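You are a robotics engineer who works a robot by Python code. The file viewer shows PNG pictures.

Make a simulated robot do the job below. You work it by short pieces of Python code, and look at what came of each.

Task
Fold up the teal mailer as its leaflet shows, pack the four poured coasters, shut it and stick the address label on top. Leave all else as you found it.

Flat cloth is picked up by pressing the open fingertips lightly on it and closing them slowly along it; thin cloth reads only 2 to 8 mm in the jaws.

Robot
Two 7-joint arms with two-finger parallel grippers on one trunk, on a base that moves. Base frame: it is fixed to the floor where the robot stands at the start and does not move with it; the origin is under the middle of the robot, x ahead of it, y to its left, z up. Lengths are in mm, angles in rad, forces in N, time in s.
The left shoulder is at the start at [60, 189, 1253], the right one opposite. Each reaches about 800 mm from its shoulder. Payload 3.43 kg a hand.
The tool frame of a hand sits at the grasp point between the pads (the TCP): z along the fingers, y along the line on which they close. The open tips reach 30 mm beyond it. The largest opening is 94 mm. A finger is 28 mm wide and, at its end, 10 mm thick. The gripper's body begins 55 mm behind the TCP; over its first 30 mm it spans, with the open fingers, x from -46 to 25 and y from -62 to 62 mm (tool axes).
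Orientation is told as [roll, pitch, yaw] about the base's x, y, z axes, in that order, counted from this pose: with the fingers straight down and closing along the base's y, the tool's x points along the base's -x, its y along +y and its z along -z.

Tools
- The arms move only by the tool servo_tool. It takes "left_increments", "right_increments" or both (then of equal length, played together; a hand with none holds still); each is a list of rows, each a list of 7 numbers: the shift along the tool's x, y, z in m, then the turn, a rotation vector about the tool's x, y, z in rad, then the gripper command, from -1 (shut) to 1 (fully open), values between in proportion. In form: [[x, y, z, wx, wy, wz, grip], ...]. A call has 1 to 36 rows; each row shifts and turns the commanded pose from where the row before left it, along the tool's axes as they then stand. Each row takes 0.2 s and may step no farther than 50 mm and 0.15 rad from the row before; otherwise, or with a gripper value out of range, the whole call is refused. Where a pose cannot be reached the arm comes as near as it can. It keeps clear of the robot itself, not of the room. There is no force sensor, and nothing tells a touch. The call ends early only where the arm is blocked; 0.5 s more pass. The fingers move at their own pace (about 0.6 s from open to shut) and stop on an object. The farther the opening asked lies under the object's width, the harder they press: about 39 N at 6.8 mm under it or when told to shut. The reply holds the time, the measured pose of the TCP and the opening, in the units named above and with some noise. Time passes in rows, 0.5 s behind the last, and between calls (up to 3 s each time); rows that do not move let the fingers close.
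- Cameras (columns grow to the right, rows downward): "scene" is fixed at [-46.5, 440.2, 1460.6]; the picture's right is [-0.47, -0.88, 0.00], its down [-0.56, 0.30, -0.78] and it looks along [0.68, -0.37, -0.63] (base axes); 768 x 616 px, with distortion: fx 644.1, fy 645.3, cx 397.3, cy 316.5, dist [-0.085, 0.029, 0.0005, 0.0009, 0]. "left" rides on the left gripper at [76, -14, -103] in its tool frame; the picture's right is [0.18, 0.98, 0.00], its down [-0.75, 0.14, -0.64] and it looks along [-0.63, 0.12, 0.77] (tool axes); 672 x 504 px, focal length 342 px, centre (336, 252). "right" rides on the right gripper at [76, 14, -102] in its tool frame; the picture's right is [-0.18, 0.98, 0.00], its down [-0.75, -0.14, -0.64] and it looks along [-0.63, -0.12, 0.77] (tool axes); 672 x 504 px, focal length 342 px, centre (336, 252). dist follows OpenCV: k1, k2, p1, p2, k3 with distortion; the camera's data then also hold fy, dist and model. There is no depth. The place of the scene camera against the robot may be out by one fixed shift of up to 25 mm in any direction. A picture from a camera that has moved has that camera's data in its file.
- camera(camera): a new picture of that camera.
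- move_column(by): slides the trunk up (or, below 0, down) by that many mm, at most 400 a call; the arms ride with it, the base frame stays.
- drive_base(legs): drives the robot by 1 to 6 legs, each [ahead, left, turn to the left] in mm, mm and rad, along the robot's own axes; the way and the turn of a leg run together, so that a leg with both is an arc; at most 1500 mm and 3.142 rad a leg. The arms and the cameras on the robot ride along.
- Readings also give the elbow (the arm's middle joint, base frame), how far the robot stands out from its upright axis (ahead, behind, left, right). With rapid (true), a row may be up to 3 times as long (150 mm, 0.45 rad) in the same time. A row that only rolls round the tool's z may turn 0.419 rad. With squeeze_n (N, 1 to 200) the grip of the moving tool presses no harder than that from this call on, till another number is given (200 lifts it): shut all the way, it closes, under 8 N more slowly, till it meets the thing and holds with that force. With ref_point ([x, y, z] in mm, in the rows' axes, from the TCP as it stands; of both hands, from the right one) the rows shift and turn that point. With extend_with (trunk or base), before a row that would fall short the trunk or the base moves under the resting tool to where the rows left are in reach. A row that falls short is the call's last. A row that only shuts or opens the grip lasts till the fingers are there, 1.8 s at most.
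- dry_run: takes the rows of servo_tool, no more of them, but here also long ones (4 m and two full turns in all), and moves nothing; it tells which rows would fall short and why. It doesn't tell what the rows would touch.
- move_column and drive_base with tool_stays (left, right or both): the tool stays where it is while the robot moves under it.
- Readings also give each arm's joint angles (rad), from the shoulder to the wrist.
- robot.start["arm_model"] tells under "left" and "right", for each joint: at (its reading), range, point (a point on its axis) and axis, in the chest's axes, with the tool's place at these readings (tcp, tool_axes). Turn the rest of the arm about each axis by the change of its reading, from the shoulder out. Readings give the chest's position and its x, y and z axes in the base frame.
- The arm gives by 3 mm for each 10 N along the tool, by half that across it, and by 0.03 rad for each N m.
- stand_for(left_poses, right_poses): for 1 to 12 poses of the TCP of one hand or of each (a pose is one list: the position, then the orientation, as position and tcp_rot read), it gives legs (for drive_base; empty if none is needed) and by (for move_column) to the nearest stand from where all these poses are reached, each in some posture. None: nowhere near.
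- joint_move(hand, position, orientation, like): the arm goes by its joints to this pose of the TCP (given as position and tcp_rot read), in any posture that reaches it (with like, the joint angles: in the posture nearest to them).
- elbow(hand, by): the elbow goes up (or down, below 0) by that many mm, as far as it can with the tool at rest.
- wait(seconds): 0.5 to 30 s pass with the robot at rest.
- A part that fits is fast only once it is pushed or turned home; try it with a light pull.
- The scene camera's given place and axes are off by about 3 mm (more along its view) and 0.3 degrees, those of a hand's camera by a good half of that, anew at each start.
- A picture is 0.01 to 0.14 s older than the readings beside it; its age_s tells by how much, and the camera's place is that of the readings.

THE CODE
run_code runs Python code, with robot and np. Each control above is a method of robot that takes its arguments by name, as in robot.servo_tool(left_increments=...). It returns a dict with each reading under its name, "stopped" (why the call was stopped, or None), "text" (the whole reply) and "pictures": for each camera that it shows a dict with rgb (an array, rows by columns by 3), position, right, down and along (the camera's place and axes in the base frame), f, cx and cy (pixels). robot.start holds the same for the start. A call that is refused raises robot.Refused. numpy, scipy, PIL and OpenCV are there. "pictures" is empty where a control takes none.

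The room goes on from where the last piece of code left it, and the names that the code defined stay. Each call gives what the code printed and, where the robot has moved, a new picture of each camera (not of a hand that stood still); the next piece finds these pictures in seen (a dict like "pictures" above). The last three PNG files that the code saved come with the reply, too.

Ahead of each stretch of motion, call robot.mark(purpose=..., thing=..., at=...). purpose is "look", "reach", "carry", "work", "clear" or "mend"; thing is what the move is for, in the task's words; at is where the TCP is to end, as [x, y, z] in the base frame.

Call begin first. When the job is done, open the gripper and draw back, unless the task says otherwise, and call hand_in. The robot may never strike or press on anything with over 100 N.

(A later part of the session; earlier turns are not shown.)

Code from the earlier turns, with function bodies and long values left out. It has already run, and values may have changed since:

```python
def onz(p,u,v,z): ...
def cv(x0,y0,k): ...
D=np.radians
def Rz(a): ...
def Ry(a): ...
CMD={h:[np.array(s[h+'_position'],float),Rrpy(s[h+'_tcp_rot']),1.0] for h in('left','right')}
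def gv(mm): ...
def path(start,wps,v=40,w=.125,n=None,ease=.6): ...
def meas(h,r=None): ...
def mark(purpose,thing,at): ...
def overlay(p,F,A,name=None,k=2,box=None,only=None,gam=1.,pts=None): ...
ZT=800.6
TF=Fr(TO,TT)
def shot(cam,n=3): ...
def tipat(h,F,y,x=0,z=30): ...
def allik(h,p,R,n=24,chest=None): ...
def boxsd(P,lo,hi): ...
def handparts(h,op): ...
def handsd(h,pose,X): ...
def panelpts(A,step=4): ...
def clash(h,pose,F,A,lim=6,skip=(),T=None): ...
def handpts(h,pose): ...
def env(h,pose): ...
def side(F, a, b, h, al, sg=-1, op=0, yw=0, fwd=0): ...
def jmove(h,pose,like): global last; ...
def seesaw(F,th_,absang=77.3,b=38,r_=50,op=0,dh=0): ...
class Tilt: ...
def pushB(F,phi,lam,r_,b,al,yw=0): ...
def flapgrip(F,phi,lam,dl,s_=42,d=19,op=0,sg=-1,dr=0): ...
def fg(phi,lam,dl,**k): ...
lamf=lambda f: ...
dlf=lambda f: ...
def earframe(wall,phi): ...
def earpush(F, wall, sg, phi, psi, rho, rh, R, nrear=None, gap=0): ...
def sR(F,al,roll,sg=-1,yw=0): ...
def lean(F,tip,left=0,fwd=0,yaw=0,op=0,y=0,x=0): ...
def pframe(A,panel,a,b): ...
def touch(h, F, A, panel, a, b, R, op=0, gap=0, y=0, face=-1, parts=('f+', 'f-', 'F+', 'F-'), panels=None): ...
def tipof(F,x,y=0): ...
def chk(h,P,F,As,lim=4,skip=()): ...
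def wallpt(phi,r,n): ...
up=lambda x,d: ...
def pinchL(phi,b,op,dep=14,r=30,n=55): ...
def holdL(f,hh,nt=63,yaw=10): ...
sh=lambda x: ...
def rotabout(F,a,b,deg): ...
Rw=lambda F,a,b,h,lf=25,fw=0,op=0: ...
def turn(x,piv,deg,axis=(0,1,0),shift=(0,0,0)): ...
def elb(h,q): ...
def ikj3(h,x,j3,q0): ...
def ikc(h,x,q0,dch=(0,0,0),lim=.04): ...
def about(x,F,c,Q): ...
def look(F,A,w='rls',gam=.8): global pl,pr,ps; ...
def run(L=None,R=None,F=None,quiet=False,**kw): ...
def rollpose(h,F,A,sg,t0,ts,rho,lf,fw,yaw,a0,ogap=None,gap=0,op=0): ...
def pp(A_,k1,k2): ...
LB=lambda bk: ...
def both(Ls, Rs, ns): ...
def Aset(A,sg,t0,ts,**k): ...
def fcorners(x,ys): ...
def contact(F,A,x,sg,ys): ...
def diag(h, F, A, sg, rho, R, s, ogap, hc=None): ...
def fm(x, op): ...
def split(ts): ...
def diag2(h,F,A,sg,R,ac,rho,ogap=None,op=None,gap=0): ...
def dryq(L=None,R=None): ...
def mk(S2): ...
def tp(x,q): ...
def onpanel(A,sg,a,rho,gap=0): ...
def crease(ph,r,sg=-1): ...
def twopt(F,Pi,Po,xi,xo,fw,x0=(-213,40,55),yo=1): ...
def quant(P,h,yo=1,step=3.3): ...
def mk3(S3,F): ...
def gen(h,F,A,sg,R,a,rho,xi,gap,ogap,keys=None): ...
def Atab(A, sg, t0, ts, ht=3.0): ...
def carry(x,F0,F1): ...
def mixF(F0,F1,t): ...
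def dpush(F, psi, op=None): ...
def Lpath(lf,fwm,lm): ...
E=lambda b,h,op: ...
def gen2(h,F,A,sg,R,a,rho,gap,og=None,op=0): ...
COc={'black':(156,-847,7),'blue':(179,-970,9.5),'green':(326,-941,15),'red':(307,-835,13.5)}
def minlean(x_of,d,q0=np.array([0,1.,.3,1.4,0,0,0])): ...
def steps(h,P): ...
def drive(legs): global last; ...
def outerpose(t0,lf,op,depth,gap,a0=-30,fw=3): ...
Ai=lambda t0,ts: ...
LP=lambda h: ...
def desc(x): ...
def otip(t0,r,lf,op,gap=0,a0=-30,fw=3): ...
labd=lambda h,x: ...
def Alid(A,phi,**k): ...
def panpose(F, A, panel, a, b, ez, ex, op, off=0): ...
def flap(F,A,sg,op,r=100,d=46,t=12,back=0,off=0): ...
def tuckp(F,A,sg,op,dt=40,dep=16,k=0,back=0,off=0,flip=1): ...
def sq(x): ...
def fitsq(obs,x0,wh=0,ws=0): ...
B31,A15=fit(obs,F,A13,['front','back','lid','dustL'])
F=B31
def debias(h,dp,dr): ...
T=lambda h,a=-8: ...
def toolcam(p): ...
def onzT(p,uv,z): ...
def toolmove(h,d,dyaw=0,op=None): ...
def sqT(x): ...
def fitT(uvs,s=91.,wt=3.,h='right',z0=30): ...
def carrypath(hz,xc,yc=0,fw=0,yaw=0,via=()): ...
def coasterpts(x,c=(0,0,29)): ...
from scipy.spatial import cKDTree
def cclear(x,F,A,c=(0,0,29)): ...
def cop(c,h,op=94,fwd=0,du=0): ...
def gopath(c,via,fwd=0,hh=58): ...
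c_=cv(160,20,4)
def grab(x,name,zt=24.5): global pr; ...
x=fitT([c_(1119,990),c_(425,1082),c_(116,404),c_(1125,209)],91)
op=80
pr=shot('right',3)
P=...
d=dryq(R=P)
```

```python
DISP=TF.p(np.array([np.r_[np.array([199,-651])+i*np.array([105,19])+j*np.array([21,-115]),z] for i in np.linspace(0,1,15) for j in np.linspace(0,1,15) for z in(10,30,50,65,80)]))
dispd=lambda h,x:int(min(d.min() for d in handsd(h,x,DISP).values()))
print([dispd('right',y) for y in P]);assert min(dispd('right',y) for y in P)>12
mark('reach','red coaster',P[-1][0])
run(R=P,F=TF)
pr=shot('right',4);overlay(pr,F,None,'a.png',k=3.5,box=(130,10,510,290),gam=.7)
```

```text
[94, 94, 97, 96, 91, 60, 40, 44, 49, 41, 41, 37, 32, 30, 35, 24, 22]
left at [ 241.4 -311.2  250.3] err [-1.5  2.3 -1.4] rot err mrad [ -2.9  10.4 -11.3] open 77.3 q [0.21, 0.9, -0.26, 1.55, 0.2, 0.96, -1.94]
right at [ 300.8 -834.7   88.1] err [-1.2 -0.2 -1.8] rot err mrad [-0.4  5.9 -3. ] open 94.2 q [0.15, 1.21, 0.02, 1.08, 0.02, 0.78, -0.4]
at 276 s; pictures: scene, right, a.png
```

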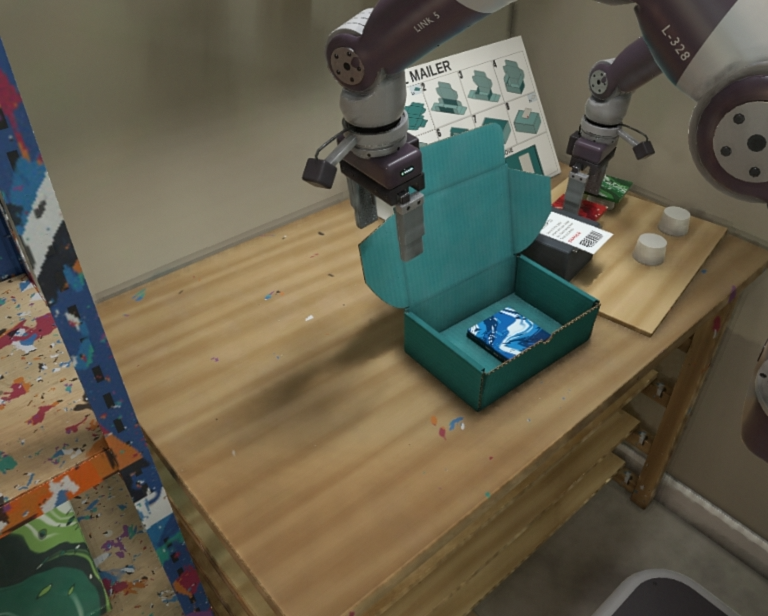

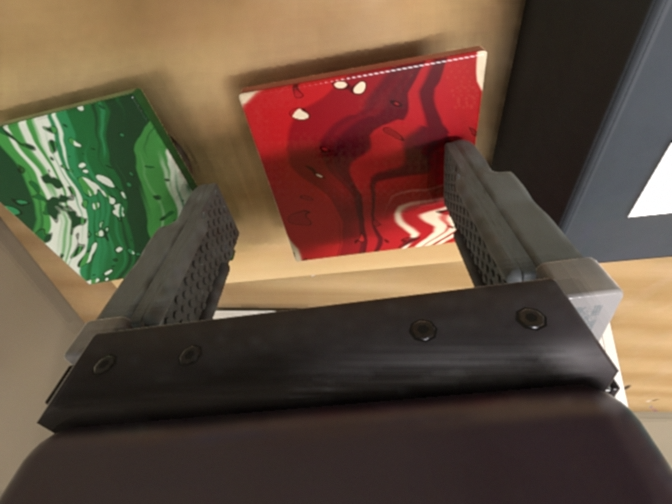

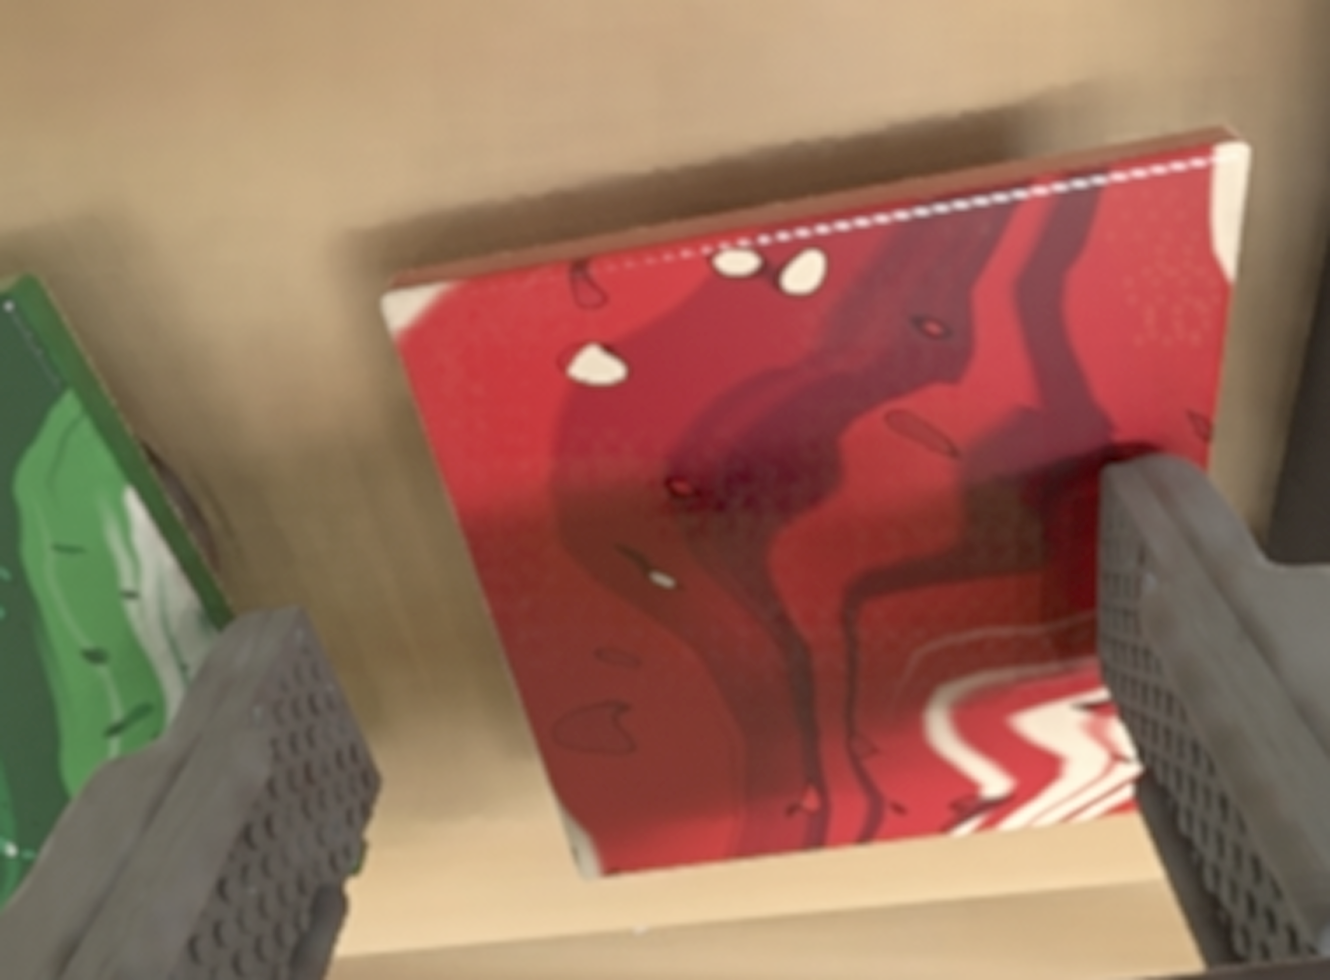

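```python
c_=cv(130,10,3.5);pr_red=pr
obr=[(pr,1,c_(583,879),1),(pr,2,c_(379,298),1),(pr,3,c_(1252,148),1)]
xr=fitsq(obr,[304,-820,49,13,91],ws=100)
for uv in((526,0),(492,168)): print('disp foot',TF.inv(onz(pr,*uv,ZT+7)))
for uv in((650,0),(560,235)): print('disp top edge',TF.inv(onz(pr,*uv,ZT+78)))
overlay(pr,F,None,'b.png',k=5,box=(0,70,220,300),gam=.7)
overlay(pr,F,None,'c.png',k=3,box=(400,0,672,300),gam=.5,pts=[TF.p(220+105*i,-766+19*i,z) for i in(0,.25,.5,.75,1) for z in(7,78)])
print(tipat('right',TF,0))
```

```text
[300.4, -817.39, 50.12, 12.15, 91.0] res [-0.5  1.   0.8 -0.2 -0.4 -0.4  0.   0. ]
disp foot [ 235.6 -755.1    7. ]
disp foot [ 314.7 -740.     7. ]
disp top edge [ 226.7 -756.4   78. ]
disp top edge [ 305.3 -739.2   78. ]
[ 302.6 -834.2   58.2]
at 276 s; pictures: b.png, c.png
```

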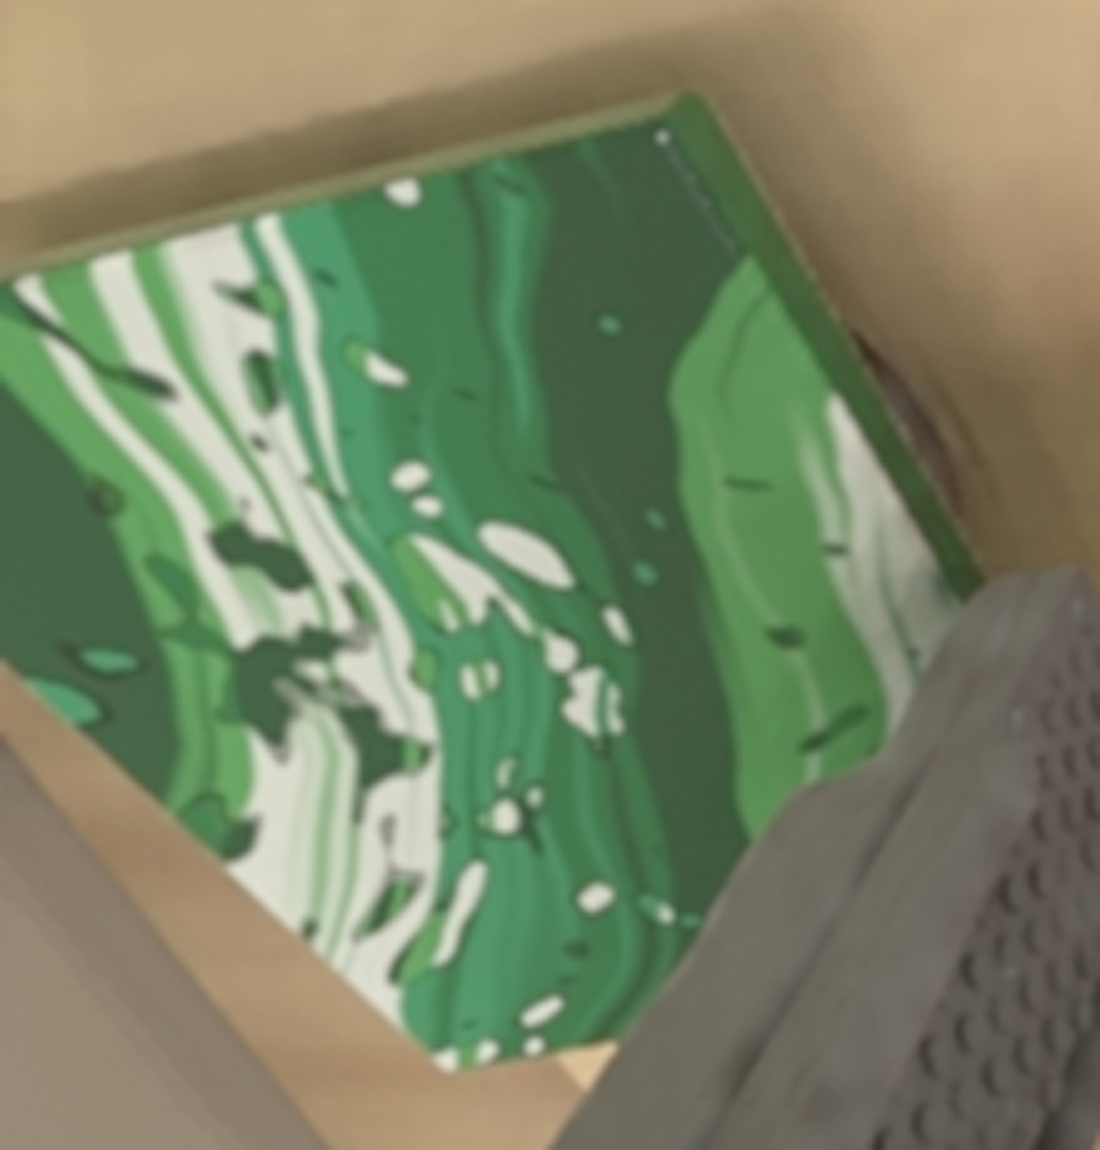

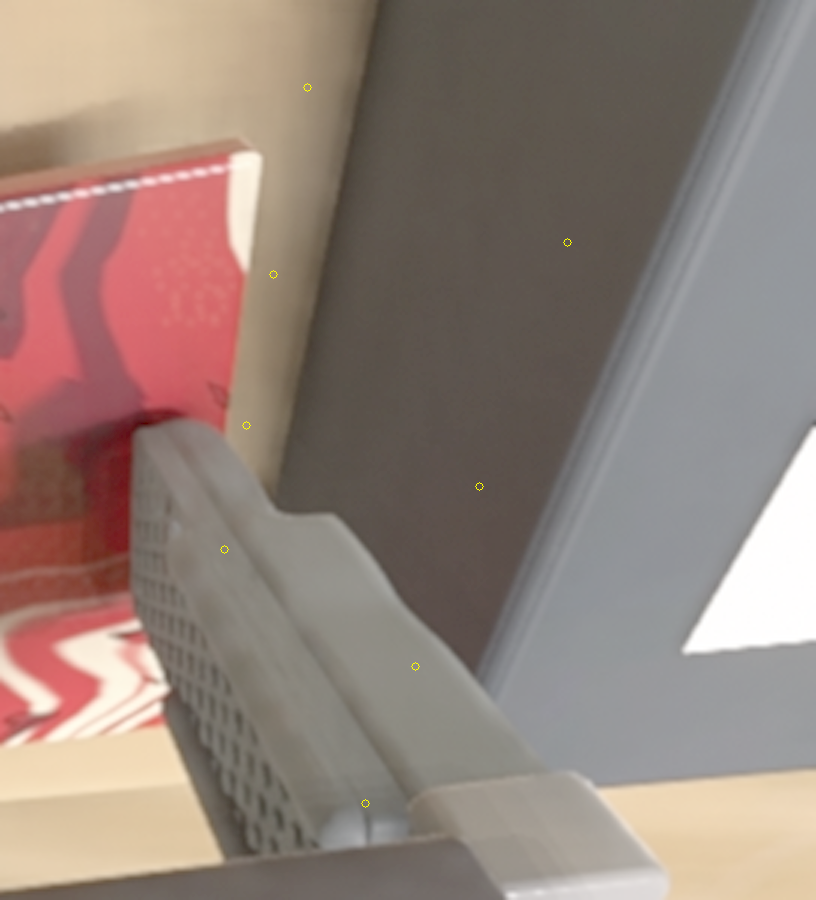

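```python
def grab2(xs,name,fwd,zt=24.5,close=True):
    global pr
    pm,Rm_=meas('right');Rd=cop((xs[0],xs[1],xs[3]+.2),0,fwd=fwd)[1];pd=TF.p(xs[0],xs[1],xs[2])-Rd@np.array([-1.5,-.8,zt])
    dR=Rz(np.arctan2((Rd@Rm_.T)[1,0],(Rd@Rm_.T)[0,0]));d=pd-pm;p,R,g=CMD['right'];gap=-d[2]-(30-zt)-14*np.sin(D(fwd))
    print('move',TF.R.T@d,'gap',gap,'turn',np.degrees(np.arctan2(dR[1,0],dR[0,0])))
    mk_=lambda f,z:(p+[d[0]*f,d[1]*f,-z],Rz(np.arctan2(dR[1,0],dR[0,0])*f)@R,g)
    P=([mk_(.35,0),mk_(.8,gap*.15)] if np.hypot(*d[:2])>8 else[mk_(.7,gap*.2)])+[mk_(1,gap*.45),mk_(1,gap*.9),mk_(1,-d[2])];G=P[-1]
    if close: P.append((G[0],G[1],gv(80)))
    assert dryq(R=P)=='OK'
    mark('reach',name,G[0]);run(R=P,F=TF,squeeze_n=20)
    pr=shot('right',3);overlay(pr,F,None,'a.png',k=4,box=(160,20,500,300),gam=.7)
cg=cv(0,70,5)
xg=fitsq([(pr,3,cg(663,118),1),(pr,1,cg(450,1073),1)],[326,-941,50,15,91],wh=100,ws=1)
grab2(xr,'red coaster',4)
```

```text
[323.17, -943.25, 50.0, 15.42, 91.11] res [-0.   0.   0.  -0.1  0.   0.1]
move [ -3.7  17.4 -13.6] gap 7.163861525986191 turn -0.9820778752488162
left at [ 241.8 -311.1  250. ] err [-1.1  2.4 -1.7] rot err mrad [ -2.9  11.4 -11.4] open 77.3 q [0.21, 0.9, -0.26, 1.55, 0.2, 0.96, -1.94]
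right at [ 298.4 -818.1   77.1] err [ 0.  -1.   0.8] rot err mrad [-2.3  1.3 -1. ] open 89.4 q [0.12, 1.2, 0.04, 1.1, 0.02, 0.73, -0.35]
at 278 s; pictures: scene, right, a.png
```

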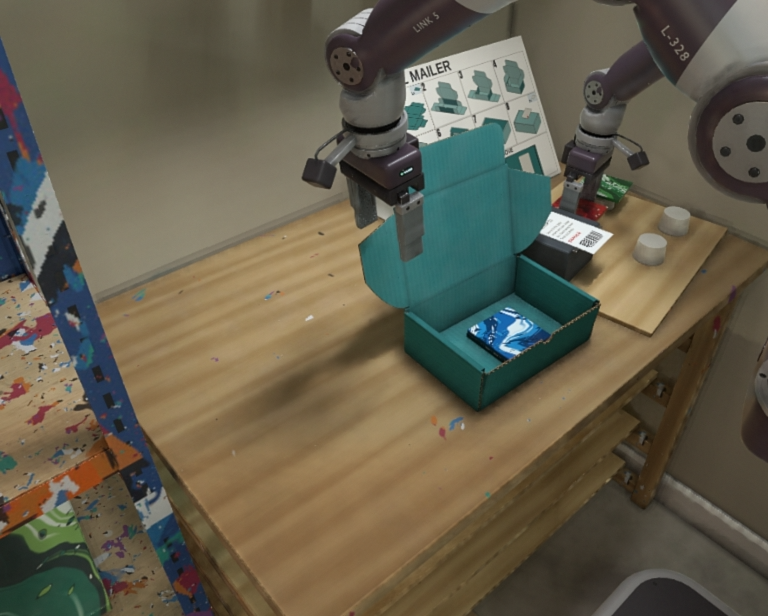

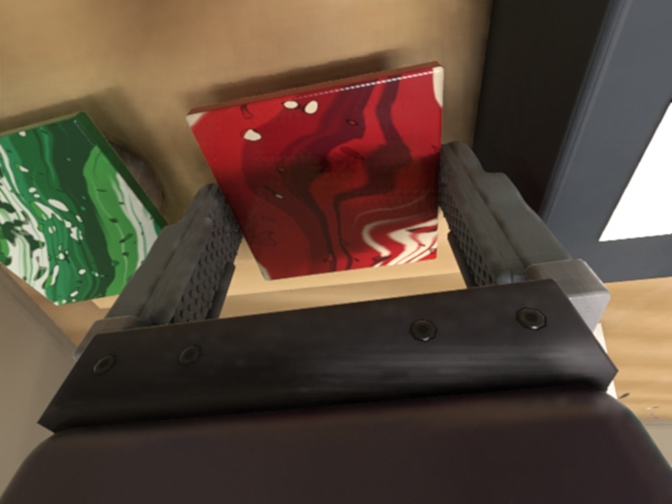

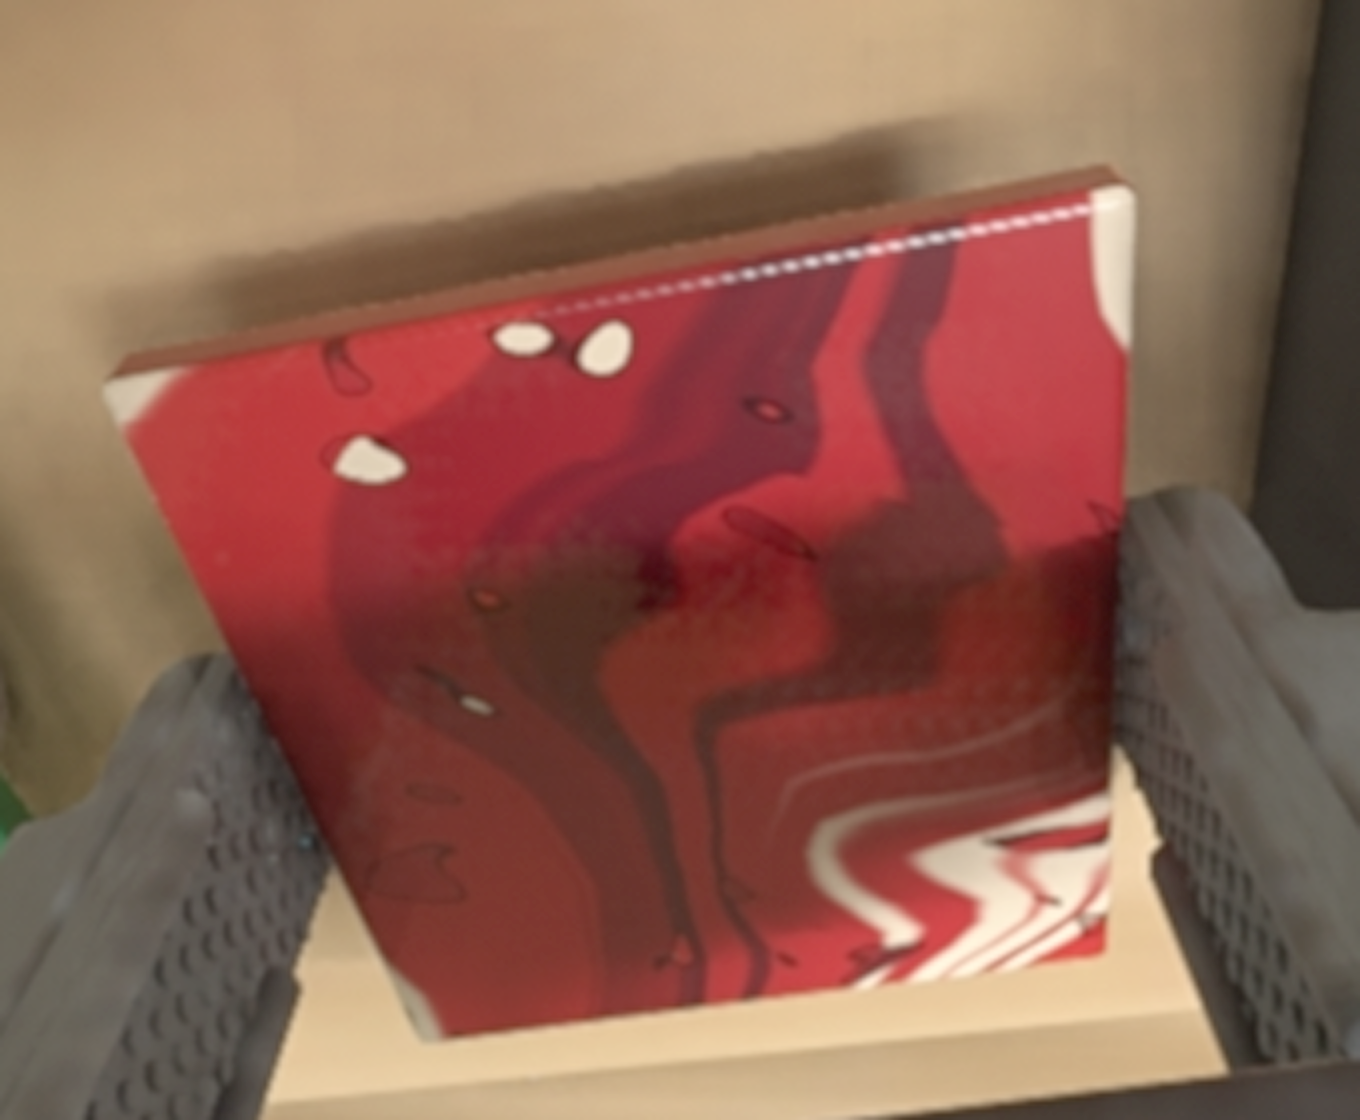

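```python
c_=cv(160,20,4)
x=fitT([c_(1104,950),c_(422,1043),c_(102,383),c_(1137,190)],91,wt=.01)
op=80;fw=4;hz=16.2+6.8-(30-x[2])-.8;cr=(299,-818,12)
def cd(y): 
    X=coasterpts(y);return int(cKDTree(DISP).query(X)[0].min())
P=carrypath(hz,x[0]+(30-x[2])*np.sin(D(fw)),fw=fw,via=[cop(cr,92,op=op,fwd=fw,du=-6),lean(TF,(235,-800,116),0,fw,9,op=op),lean(TF,(172,-750,116),0,fw,4,op=op)])
P=[up(tuple(CMD['right']),4)]+P
for y in P: print(tipof(F,y),clash('right',(y[0],y[1],1.),F,A15,lim=10),cclear(y,F,A15),cd(y),dispd('right',y))
d=dryq(R=P);print(steps('right',P),d)
assert d=='OK' and min(cclear(y,F,A15)[1] for y in P)>15 and min(cd(y) for y in P[3:])>12
mark('carry','red coaster',P[-1][0])
run(R=P,F=F)
pr=shot('right',3);overlay(pr,F,None,'a.png',k=4,box=(160,20,500,300),gam=.7);overlay(shot('scene'),F,None,'c.png',k=4,box=(400,170,720,420),gam=.7)
```

```text
x y z yaw size tx ty [-0.66, -0.57, 25.77, 0.49, 91.0, 0.76, 4.48] res [-0.2  0.3 -0.2 -0.2  0.2  0.4  0.1 -0.4]
[ 139. -339.   50.] [] ('label', 72) 17 8
[ 139. -339.   62.] [] ('label', 69) 17 13
[ 133. -342.   91.] [] ('label', 63) 21 19
[ 103. -335.  110.] [] ('label', 41) 25 29
[  65. -322.  116.] [] ('label', 31) 33 35
[  31. -301.  116.] [] ('label', 33) 34 37
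[   6. -275.  116.] [] ('label', 35) 36 45
[ -10. -240.  114.] [] ('label', 33) 34 47
[ -16. -201.  112.] [] ('dustR', 32) 32 50
[ -17. -163.  111.] [] ('dustR', 28) 31 49
[ -16. -123.  110.] [] ('dustR', 27) 32 45
[-13. -84. 109.] [] ('dustR', 25) 55 61
[ -8. -50. 105.] [] ('rollR', 29) 82 86
[ -1. -21.  77.] [] ('front', 36) 105 107
[ -0. -20.  49.] [] ('front', 33) 106 104
[ -0. -20.  32.] [] ('front', 32) 106 104
[ -0. -20.  22.] [] ('front', 31) 106 104
[ -0. -20.  18.] [] ('front', 30) 106 103
(np.float64(41.6), np.float64(0.041)) OK
left at [ 58.3 163.1 250.6] err [-2.1  2.2 -1.1] rot err mrad [ -3.4  10.3 -10.3] open 77.3 q [0.2, 0.9, -0.26, 1.55, 0.19, 0.96, -1.93]
right at [ -3.9 -19.8  50. ] err [-1.4  0.2  2.1] rot err mrad [ 1.   0.8 -1.1] open 89.4 q [-0.59, 1.07, 0.2, 1.29, -0.1, 0.53, 0.72]
at 282 s; pictures: scene, right, a.png, c.png
```

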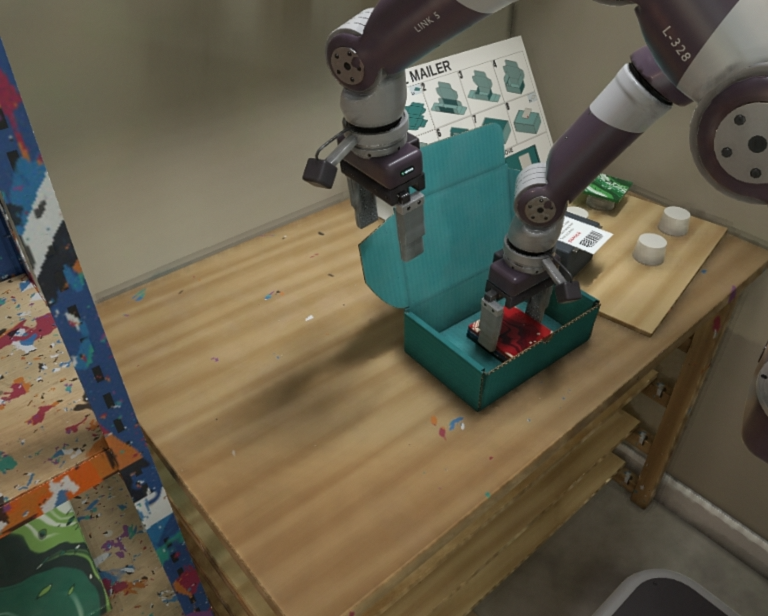

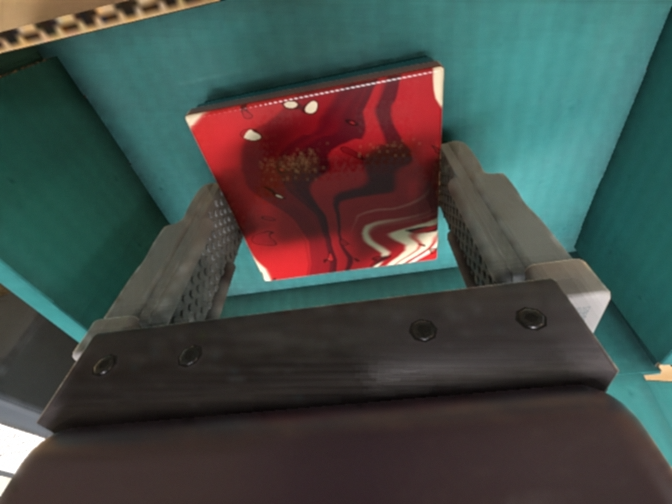

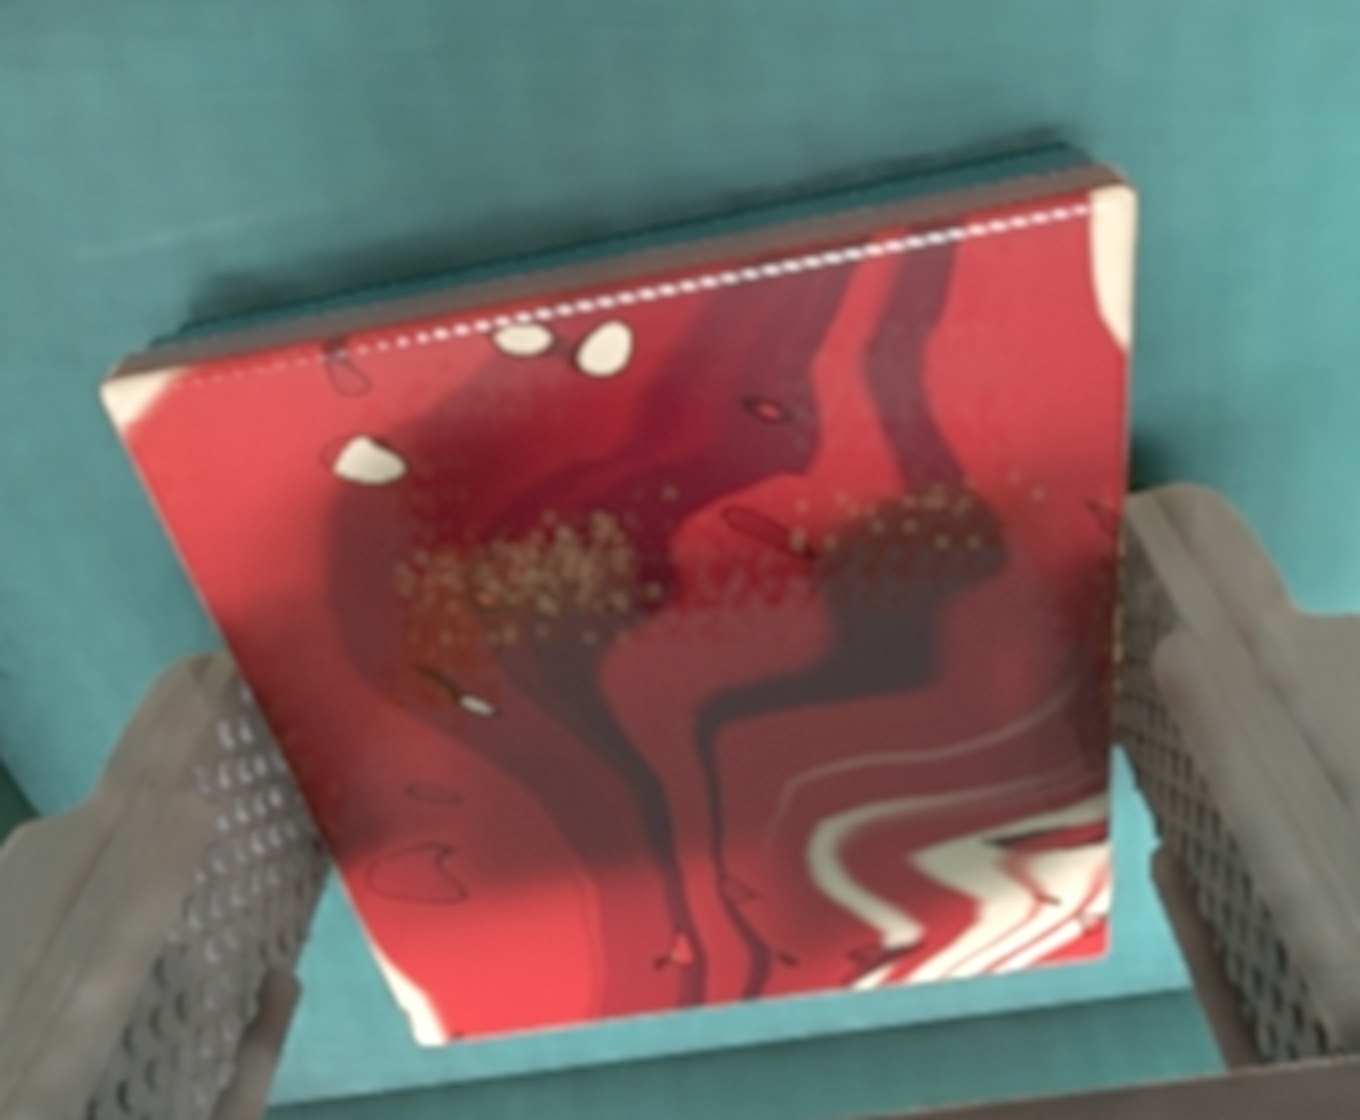

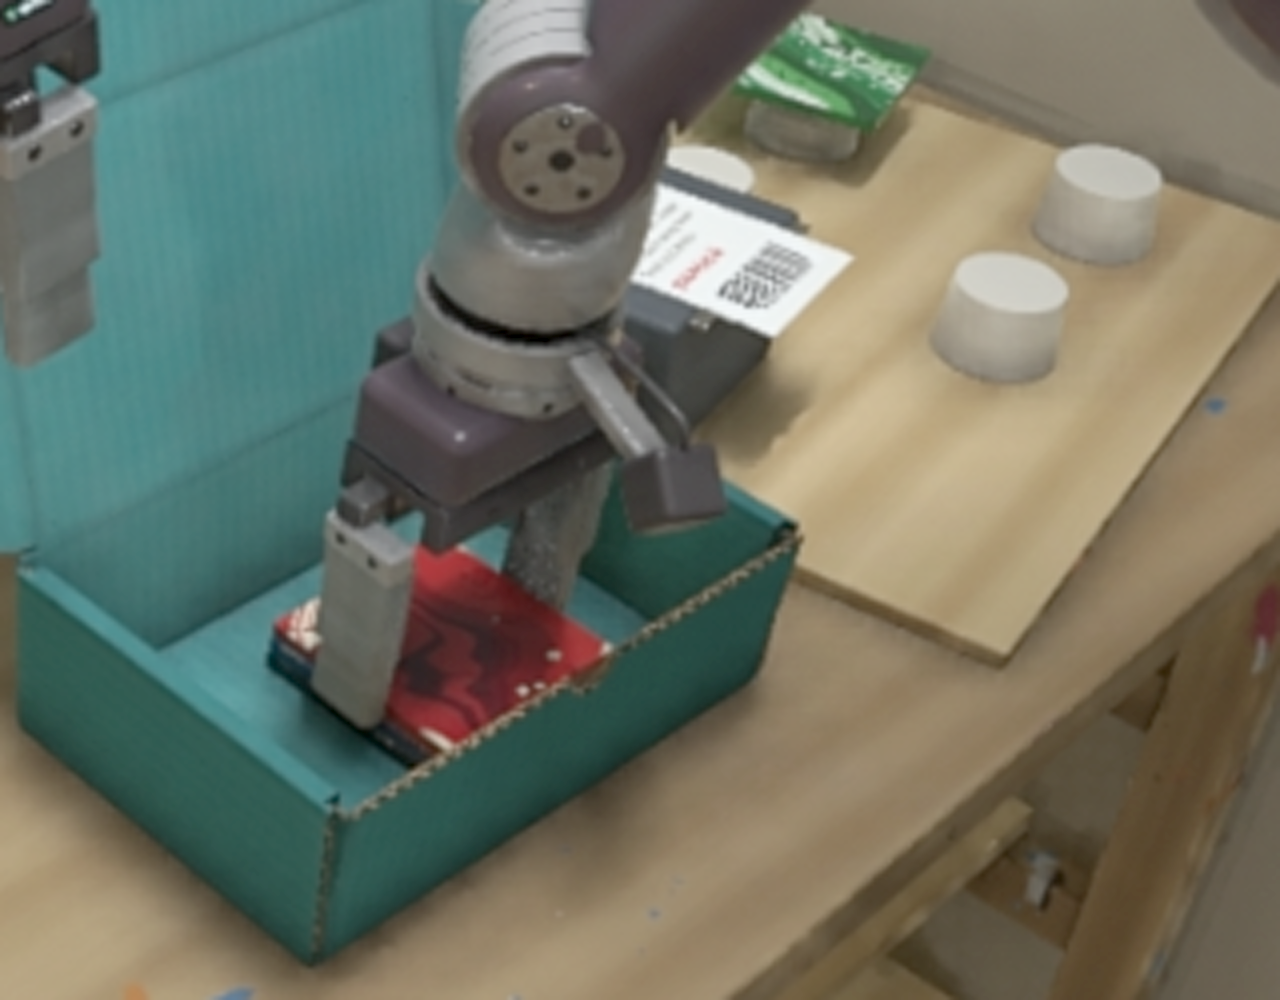

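```python
COc['green']=(323,-943.2,15.3)
p,R,g=CMD['right'];t=F.inv(p+R@[0,0,30])
W=[(p+[0,0,25],R,1.),lean(F,(t[0]-4,-32,92),0,4,0,op=94),lean(F,(-12,-110,110),0,4,1,op=94),lean(TF,(162,-680,112),0,5,3,op=94),lean(TF,(220,-830,110),0,8,10,op=94),cop(COc['green'],92,fwd=11,du=-14),cop(COc['green'],76,fwd=11),cop(COc['green'],62,fwd=11)]
P=[(p,R,1.),(p+[0,0,3],R,1.)]+path((p+[0,0,3],R,1.),W,v=40)
for y in P: print(tipof(TF,y),clash('right',y,F,A15,lim=12),labd('right',y),dispd('right',y))
d=dryq(R=P+[cop(COc['green'],42,fwd=11)]);print(steps('right',P),d)
assert d=='OK' and steps('right',P)[0]<50 and min(labd('right',y) for y in P)>12 and min(dispd('right',y) for y in P)>12
mark('reach','green coaster',P[-1][0])
run(R=P,F=TF)
pr=shot('right',4);overlay(pr,F,None,'a.png',k=3.5,box=(130,10,510,290),gam=.7)
```

```text
[ 174. -492.   18.] [] 117 97
[ 174. -492.   21.] [] 117 97
[ 174. -492.   38.] [] 117 97
[ 172. -496.   74.] [] 116 97
[ 168. -515.   98.] [] 102 83
[ 161. -559.  108.] [] 67 51
[ 158. -602.  111.] [] 37 42
[ 158. -644.  112.] [] 33 46
[ 163. -684.  112.] [] 34 43
[ 172. -724.  112.] [] 32 38
[ 187. -764.  111.] [] 30 35
[ 205. -802.  111.] [] 28 31
[ 225. -839.  110.] [] 45 33
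[ 248. -879.  107.] [] 86 64
[ 274. -918.  103.] [] 130 104
[ 300. -943.   95.] [] 163 132
[ 323. -943.   78.] [] 171 133
[ 323. -943.   62.] [] 170 130
(np.float64(46.9), np.float64(0.034)) OK
left at [ 241.7 -311.1  250.1] err [-1.2  2.5 -1.6] rot err mrad [ -2.9  11.4 -12.4] open 77.3 q [0.21, 0.9, -0.26, 1.55, 0.2, 0.96, -1.94]
right at [ 317.1 -943.5   93.7] err [-0.4  1.2  2.3] rot err mrad [-0.3  1.  -3.4] open 93.6 q [0.36, 1.27, 0.04, 0.87, 0.14, 0.8, -0.72]
at 287 s; pictures: scene, right, a.png
```

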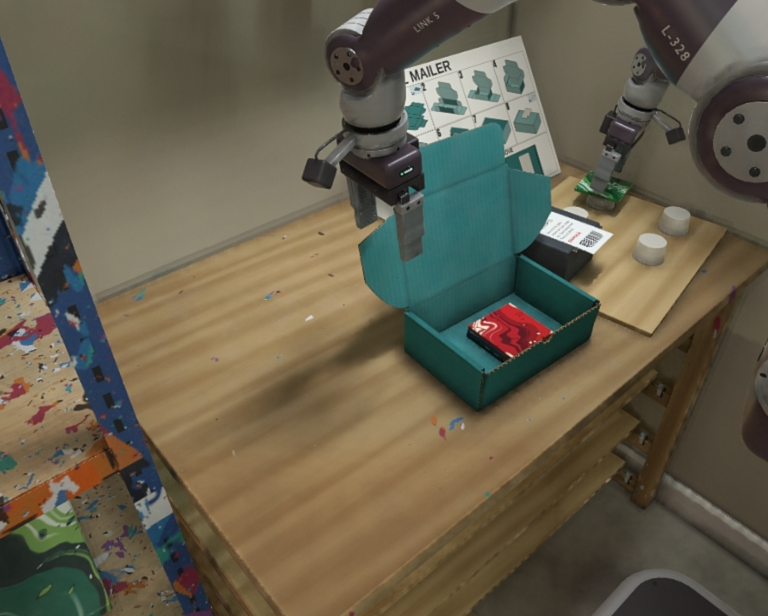

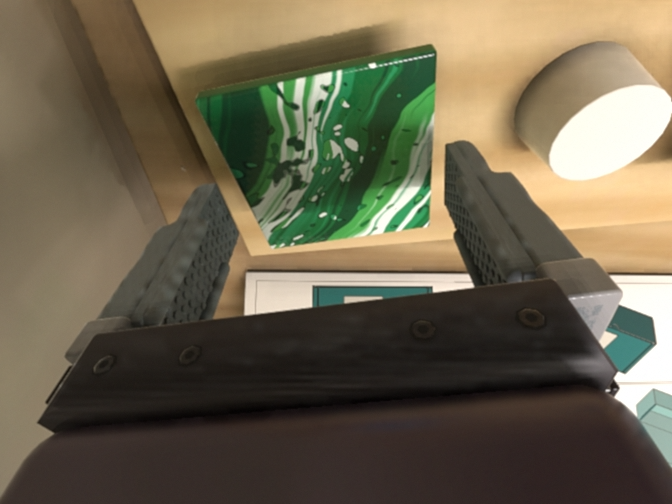

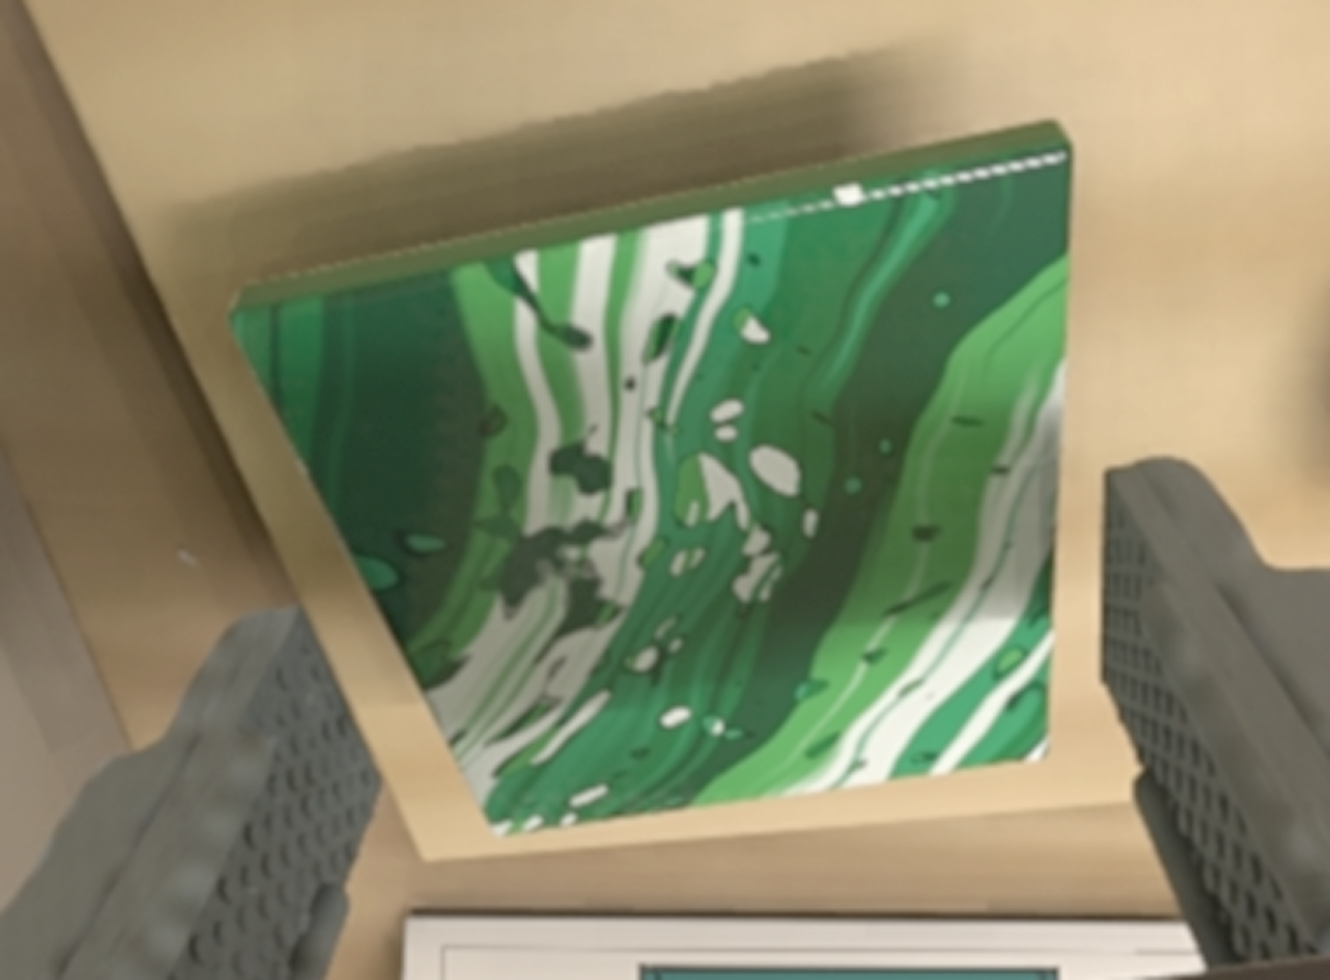

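```python
c_=cv(130,10,3.5)
xg=fitsq([(pr,0,c_(1046,757),1),(pr,1,c_(497,837),1),(pr,2,c_(226,318),1),(pr,3,c_(1073,146),1)],[323,-943,50,15,91],ws=100)
print(tipat('right',TF,0))
grab2(xg,'green coaster',11,zt=24.0)
```

```text
[322.99, -940.17, 50.57, 15.19, 91.0] res [ 0.3  0.4 -0.3  0.2  0.4 -0.2 -0.4 -0.2  0.  -0. ]
[ 322.5 -942.    64.2]
move [ -0.1   2.5 -19.9] gap 11.18489773568774 turn 0.29010114673597637
left at [ 241.6 -311.   250.1] err [-1.3  2.6 -1.6] rot err mrad [ -2.9  11.4 -12.4] open 77.3 q [0.21, 0.9, -0.26, 1.55, 0.2, 0.96, -1.94]
right at [ 316.6 -942.2   72.4] err [-0.7  0.1  0.8] rot err mrad [-1.2  0.7  1.3] open 89.6 q [0.36, 1.32, 0.05, 0.84, 0.15, 0.78, -0.73]
at 289 s; pictures: scene, right, a.png
```

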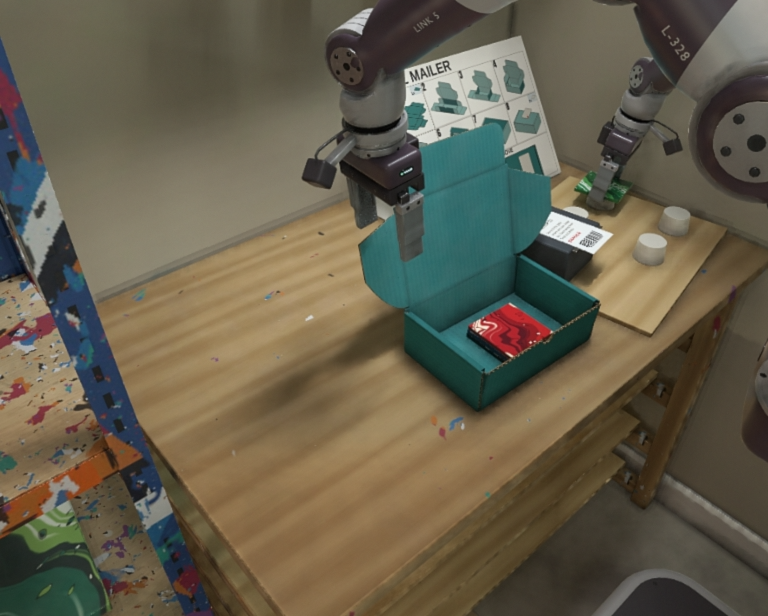

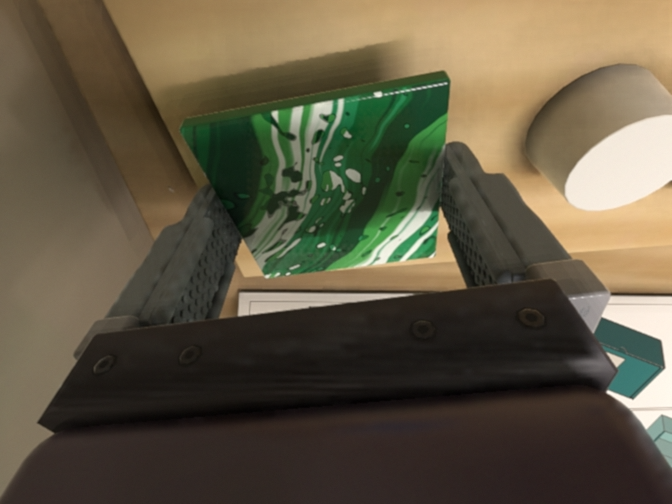

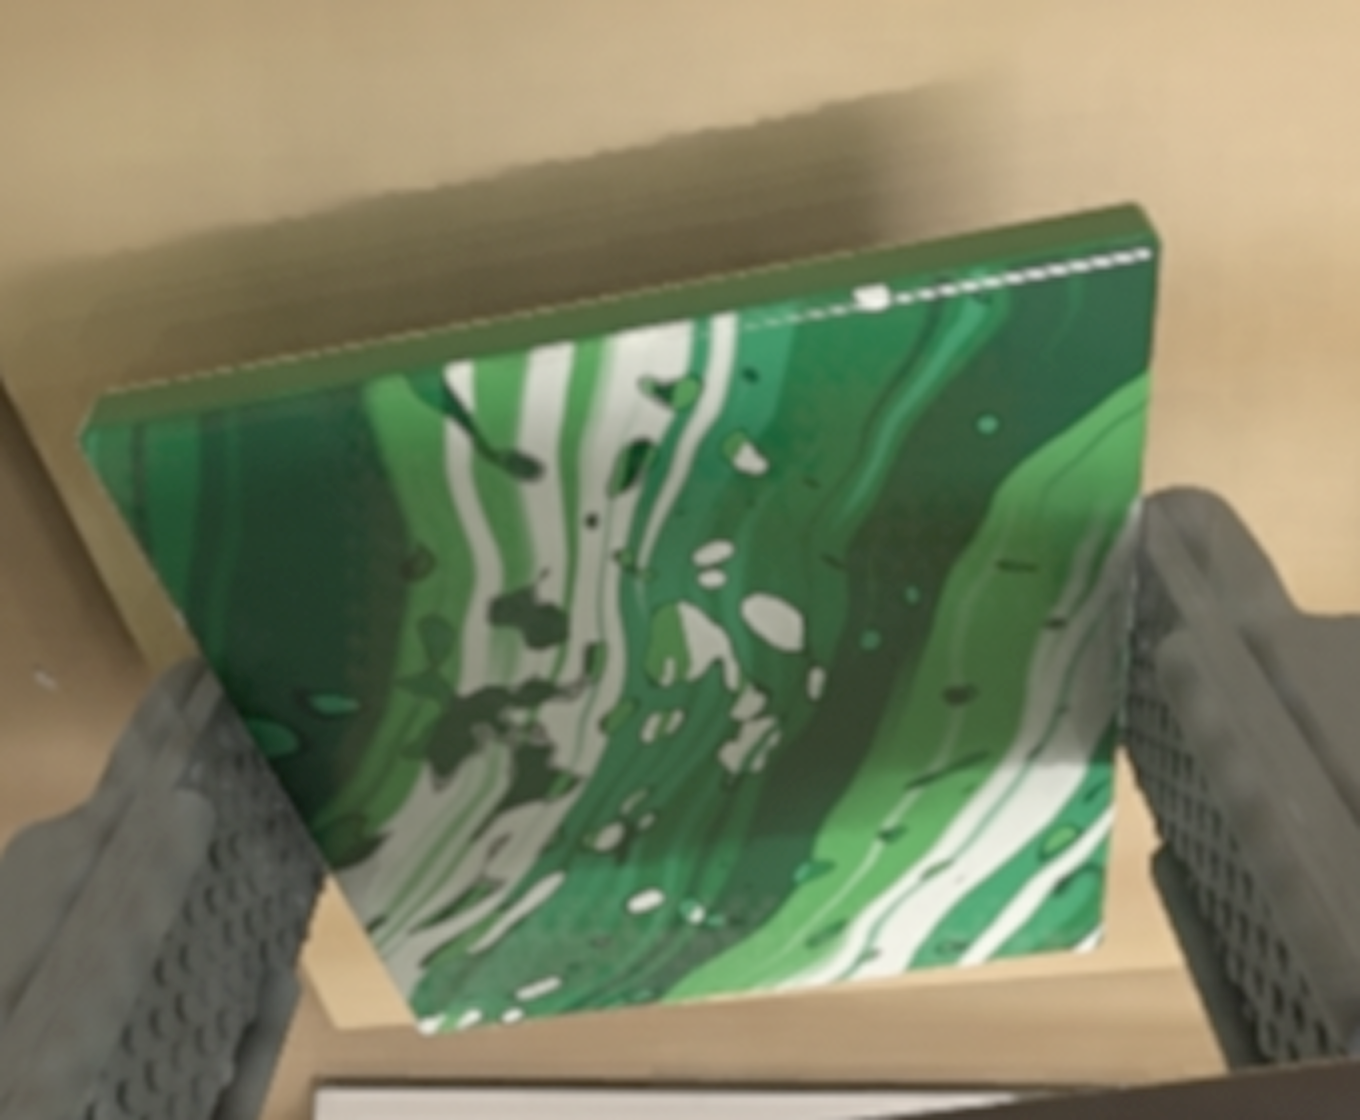

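```python
c_=cv(160,20,4)
x=fitT([c_(1101,946),c_(422,1036),c_(75,434),c_(1163,238)],91,wt=.01)
op=80;fw=11;Rp=F.R.T@F.rot(0,fw,0);off=Rp@(x[:3]-[0,0,30]);hz=23.7+6.9-off[2]-.8;print(off,hz)
P=carrypath(hz,-off[0]-1,fw=fw,via=[cop(COc['green'],88,op=op,fwd=fw,du=-12),lean(TF,(245,-860,114),0,fw,11,op=op),lean(TF,(180,-770,118),0,fw,5,op=op)])
P=[up(tuple(CMD['right']),4)]+P
def coasterpts(x_,c=None):
    g=np.linspace(-46,46,9);Q=np.array([[i,j,k] for i in g for j in g for k in(0,7)])@Ry(D(fw)).T+[0,0,24];return x_[0]+Q@x_[1].T
for y in P: print(tipof(F,y),clash('right',(y[0],y[1],1.),F,A15,lim=12),cclear(y,F,A15),cd(y),dispd('right',y),np.ptp(coasterpts(y)[:,2]).round(1))
d=dryq(R=P);print(steps('right',P),d)
assert d=='OK' and min(cclear(y,F,A15)[1] for y in P)>15 and min(cd(y) for y in P[3:])>12
mark('carry','green coaster',P[-1][0])
run(R=P,F=F)
pr=shot('right',3);overlay(pr,F,None,'a.png',k=4,box=(160,20,500,300),gam=.7);overlay(shot('scene'),F,None,'c.png',k=4,box=(400,170,720,420),gam=.7)
```

```text
x y z yaw size tx ty [-1.49, -0.72, 22.01, 0.56, 91.0, 0.38, 10.86] res [-0.3  0.4 -0.  -0.3  0.1  0.3  0.1 -0.3]
[-0.1 -0.7  8.1] 21.677401675900224
[ 167. -462.   46.] [] ('label', 177) 140 134 7.0
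[ 167. -462.   57.] [] ('label', 176) 140 134 7.0
[ 158. -468.   86.] [] ('label', 176) 144 143 7.0
[ 139. -455.  100.] [] ('label', 156) 129 128 8.1
[ 115. -424.  109.] [] ('label', 119) 97 95 9.3
[  90. -390.  114.] [] ('label', 82) 64 60 10.5
[  66. -362.  116.] [] ('label', 54) 41 39 10.1
[  41. -333.  117.] [] ('label', 37) 35 39 9.4
[  20. -303.  118.] [] ('label', 37) 36 44 8.7
[   3. -270.  117.] [] ('label', 36) 35 47 8.3
[ -10. -235.  114.] [] ('label', 33) 32 47 7.9
[ -16. -199.  112.] [] ('label', 31) 30 52 7.6
[ -17. -161.  111.] [] ('dustR', 29) 30 50 7.4
[ -16. -122.  110.] [] ('dustR', 28) 31 47 7.3
[-14. -85. 109.] [] ('dustR', 26) 54 62 7.1
[ -8. -52. 106.] [] ('rollR', 33) 81 85 7.0
[ -1. -22.  79.] [] ('front', 34) 105 108 7.0
[ -1. -20.  52.] [] ('front', 32) 106 105 7.0
[ -1. -20.  36.] [] ('front', 30) 106 105 7.0
[ -1. -20.  26.] [] ('front', 29) 106 105 7.0
[ -1. -20.  22.] [] ('front', 29) 106 105 7.0
(np.float64(42.9), np.float64(0.036)) OK
left at [ 60.5 162.8 250.6] err [ 0.1  1.8 -1.1] rot err mrad [ -4.4   8.3 -11. ] open 77.3 q [0.2, 0.91, -0.27, 1.55, 0.19, 0.96, -1.93]
right at [ -8.4 -18.3  56.6] err [-1.7  1.7  5.5] rot err mrad [11.8  1.   0.1] open 89.1 q [-0.62, 0.96, 0.33, 1.34, -0.32, 0.38, 0.96]
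at 293 s; pictures: scene, right, a.png, c.png
```

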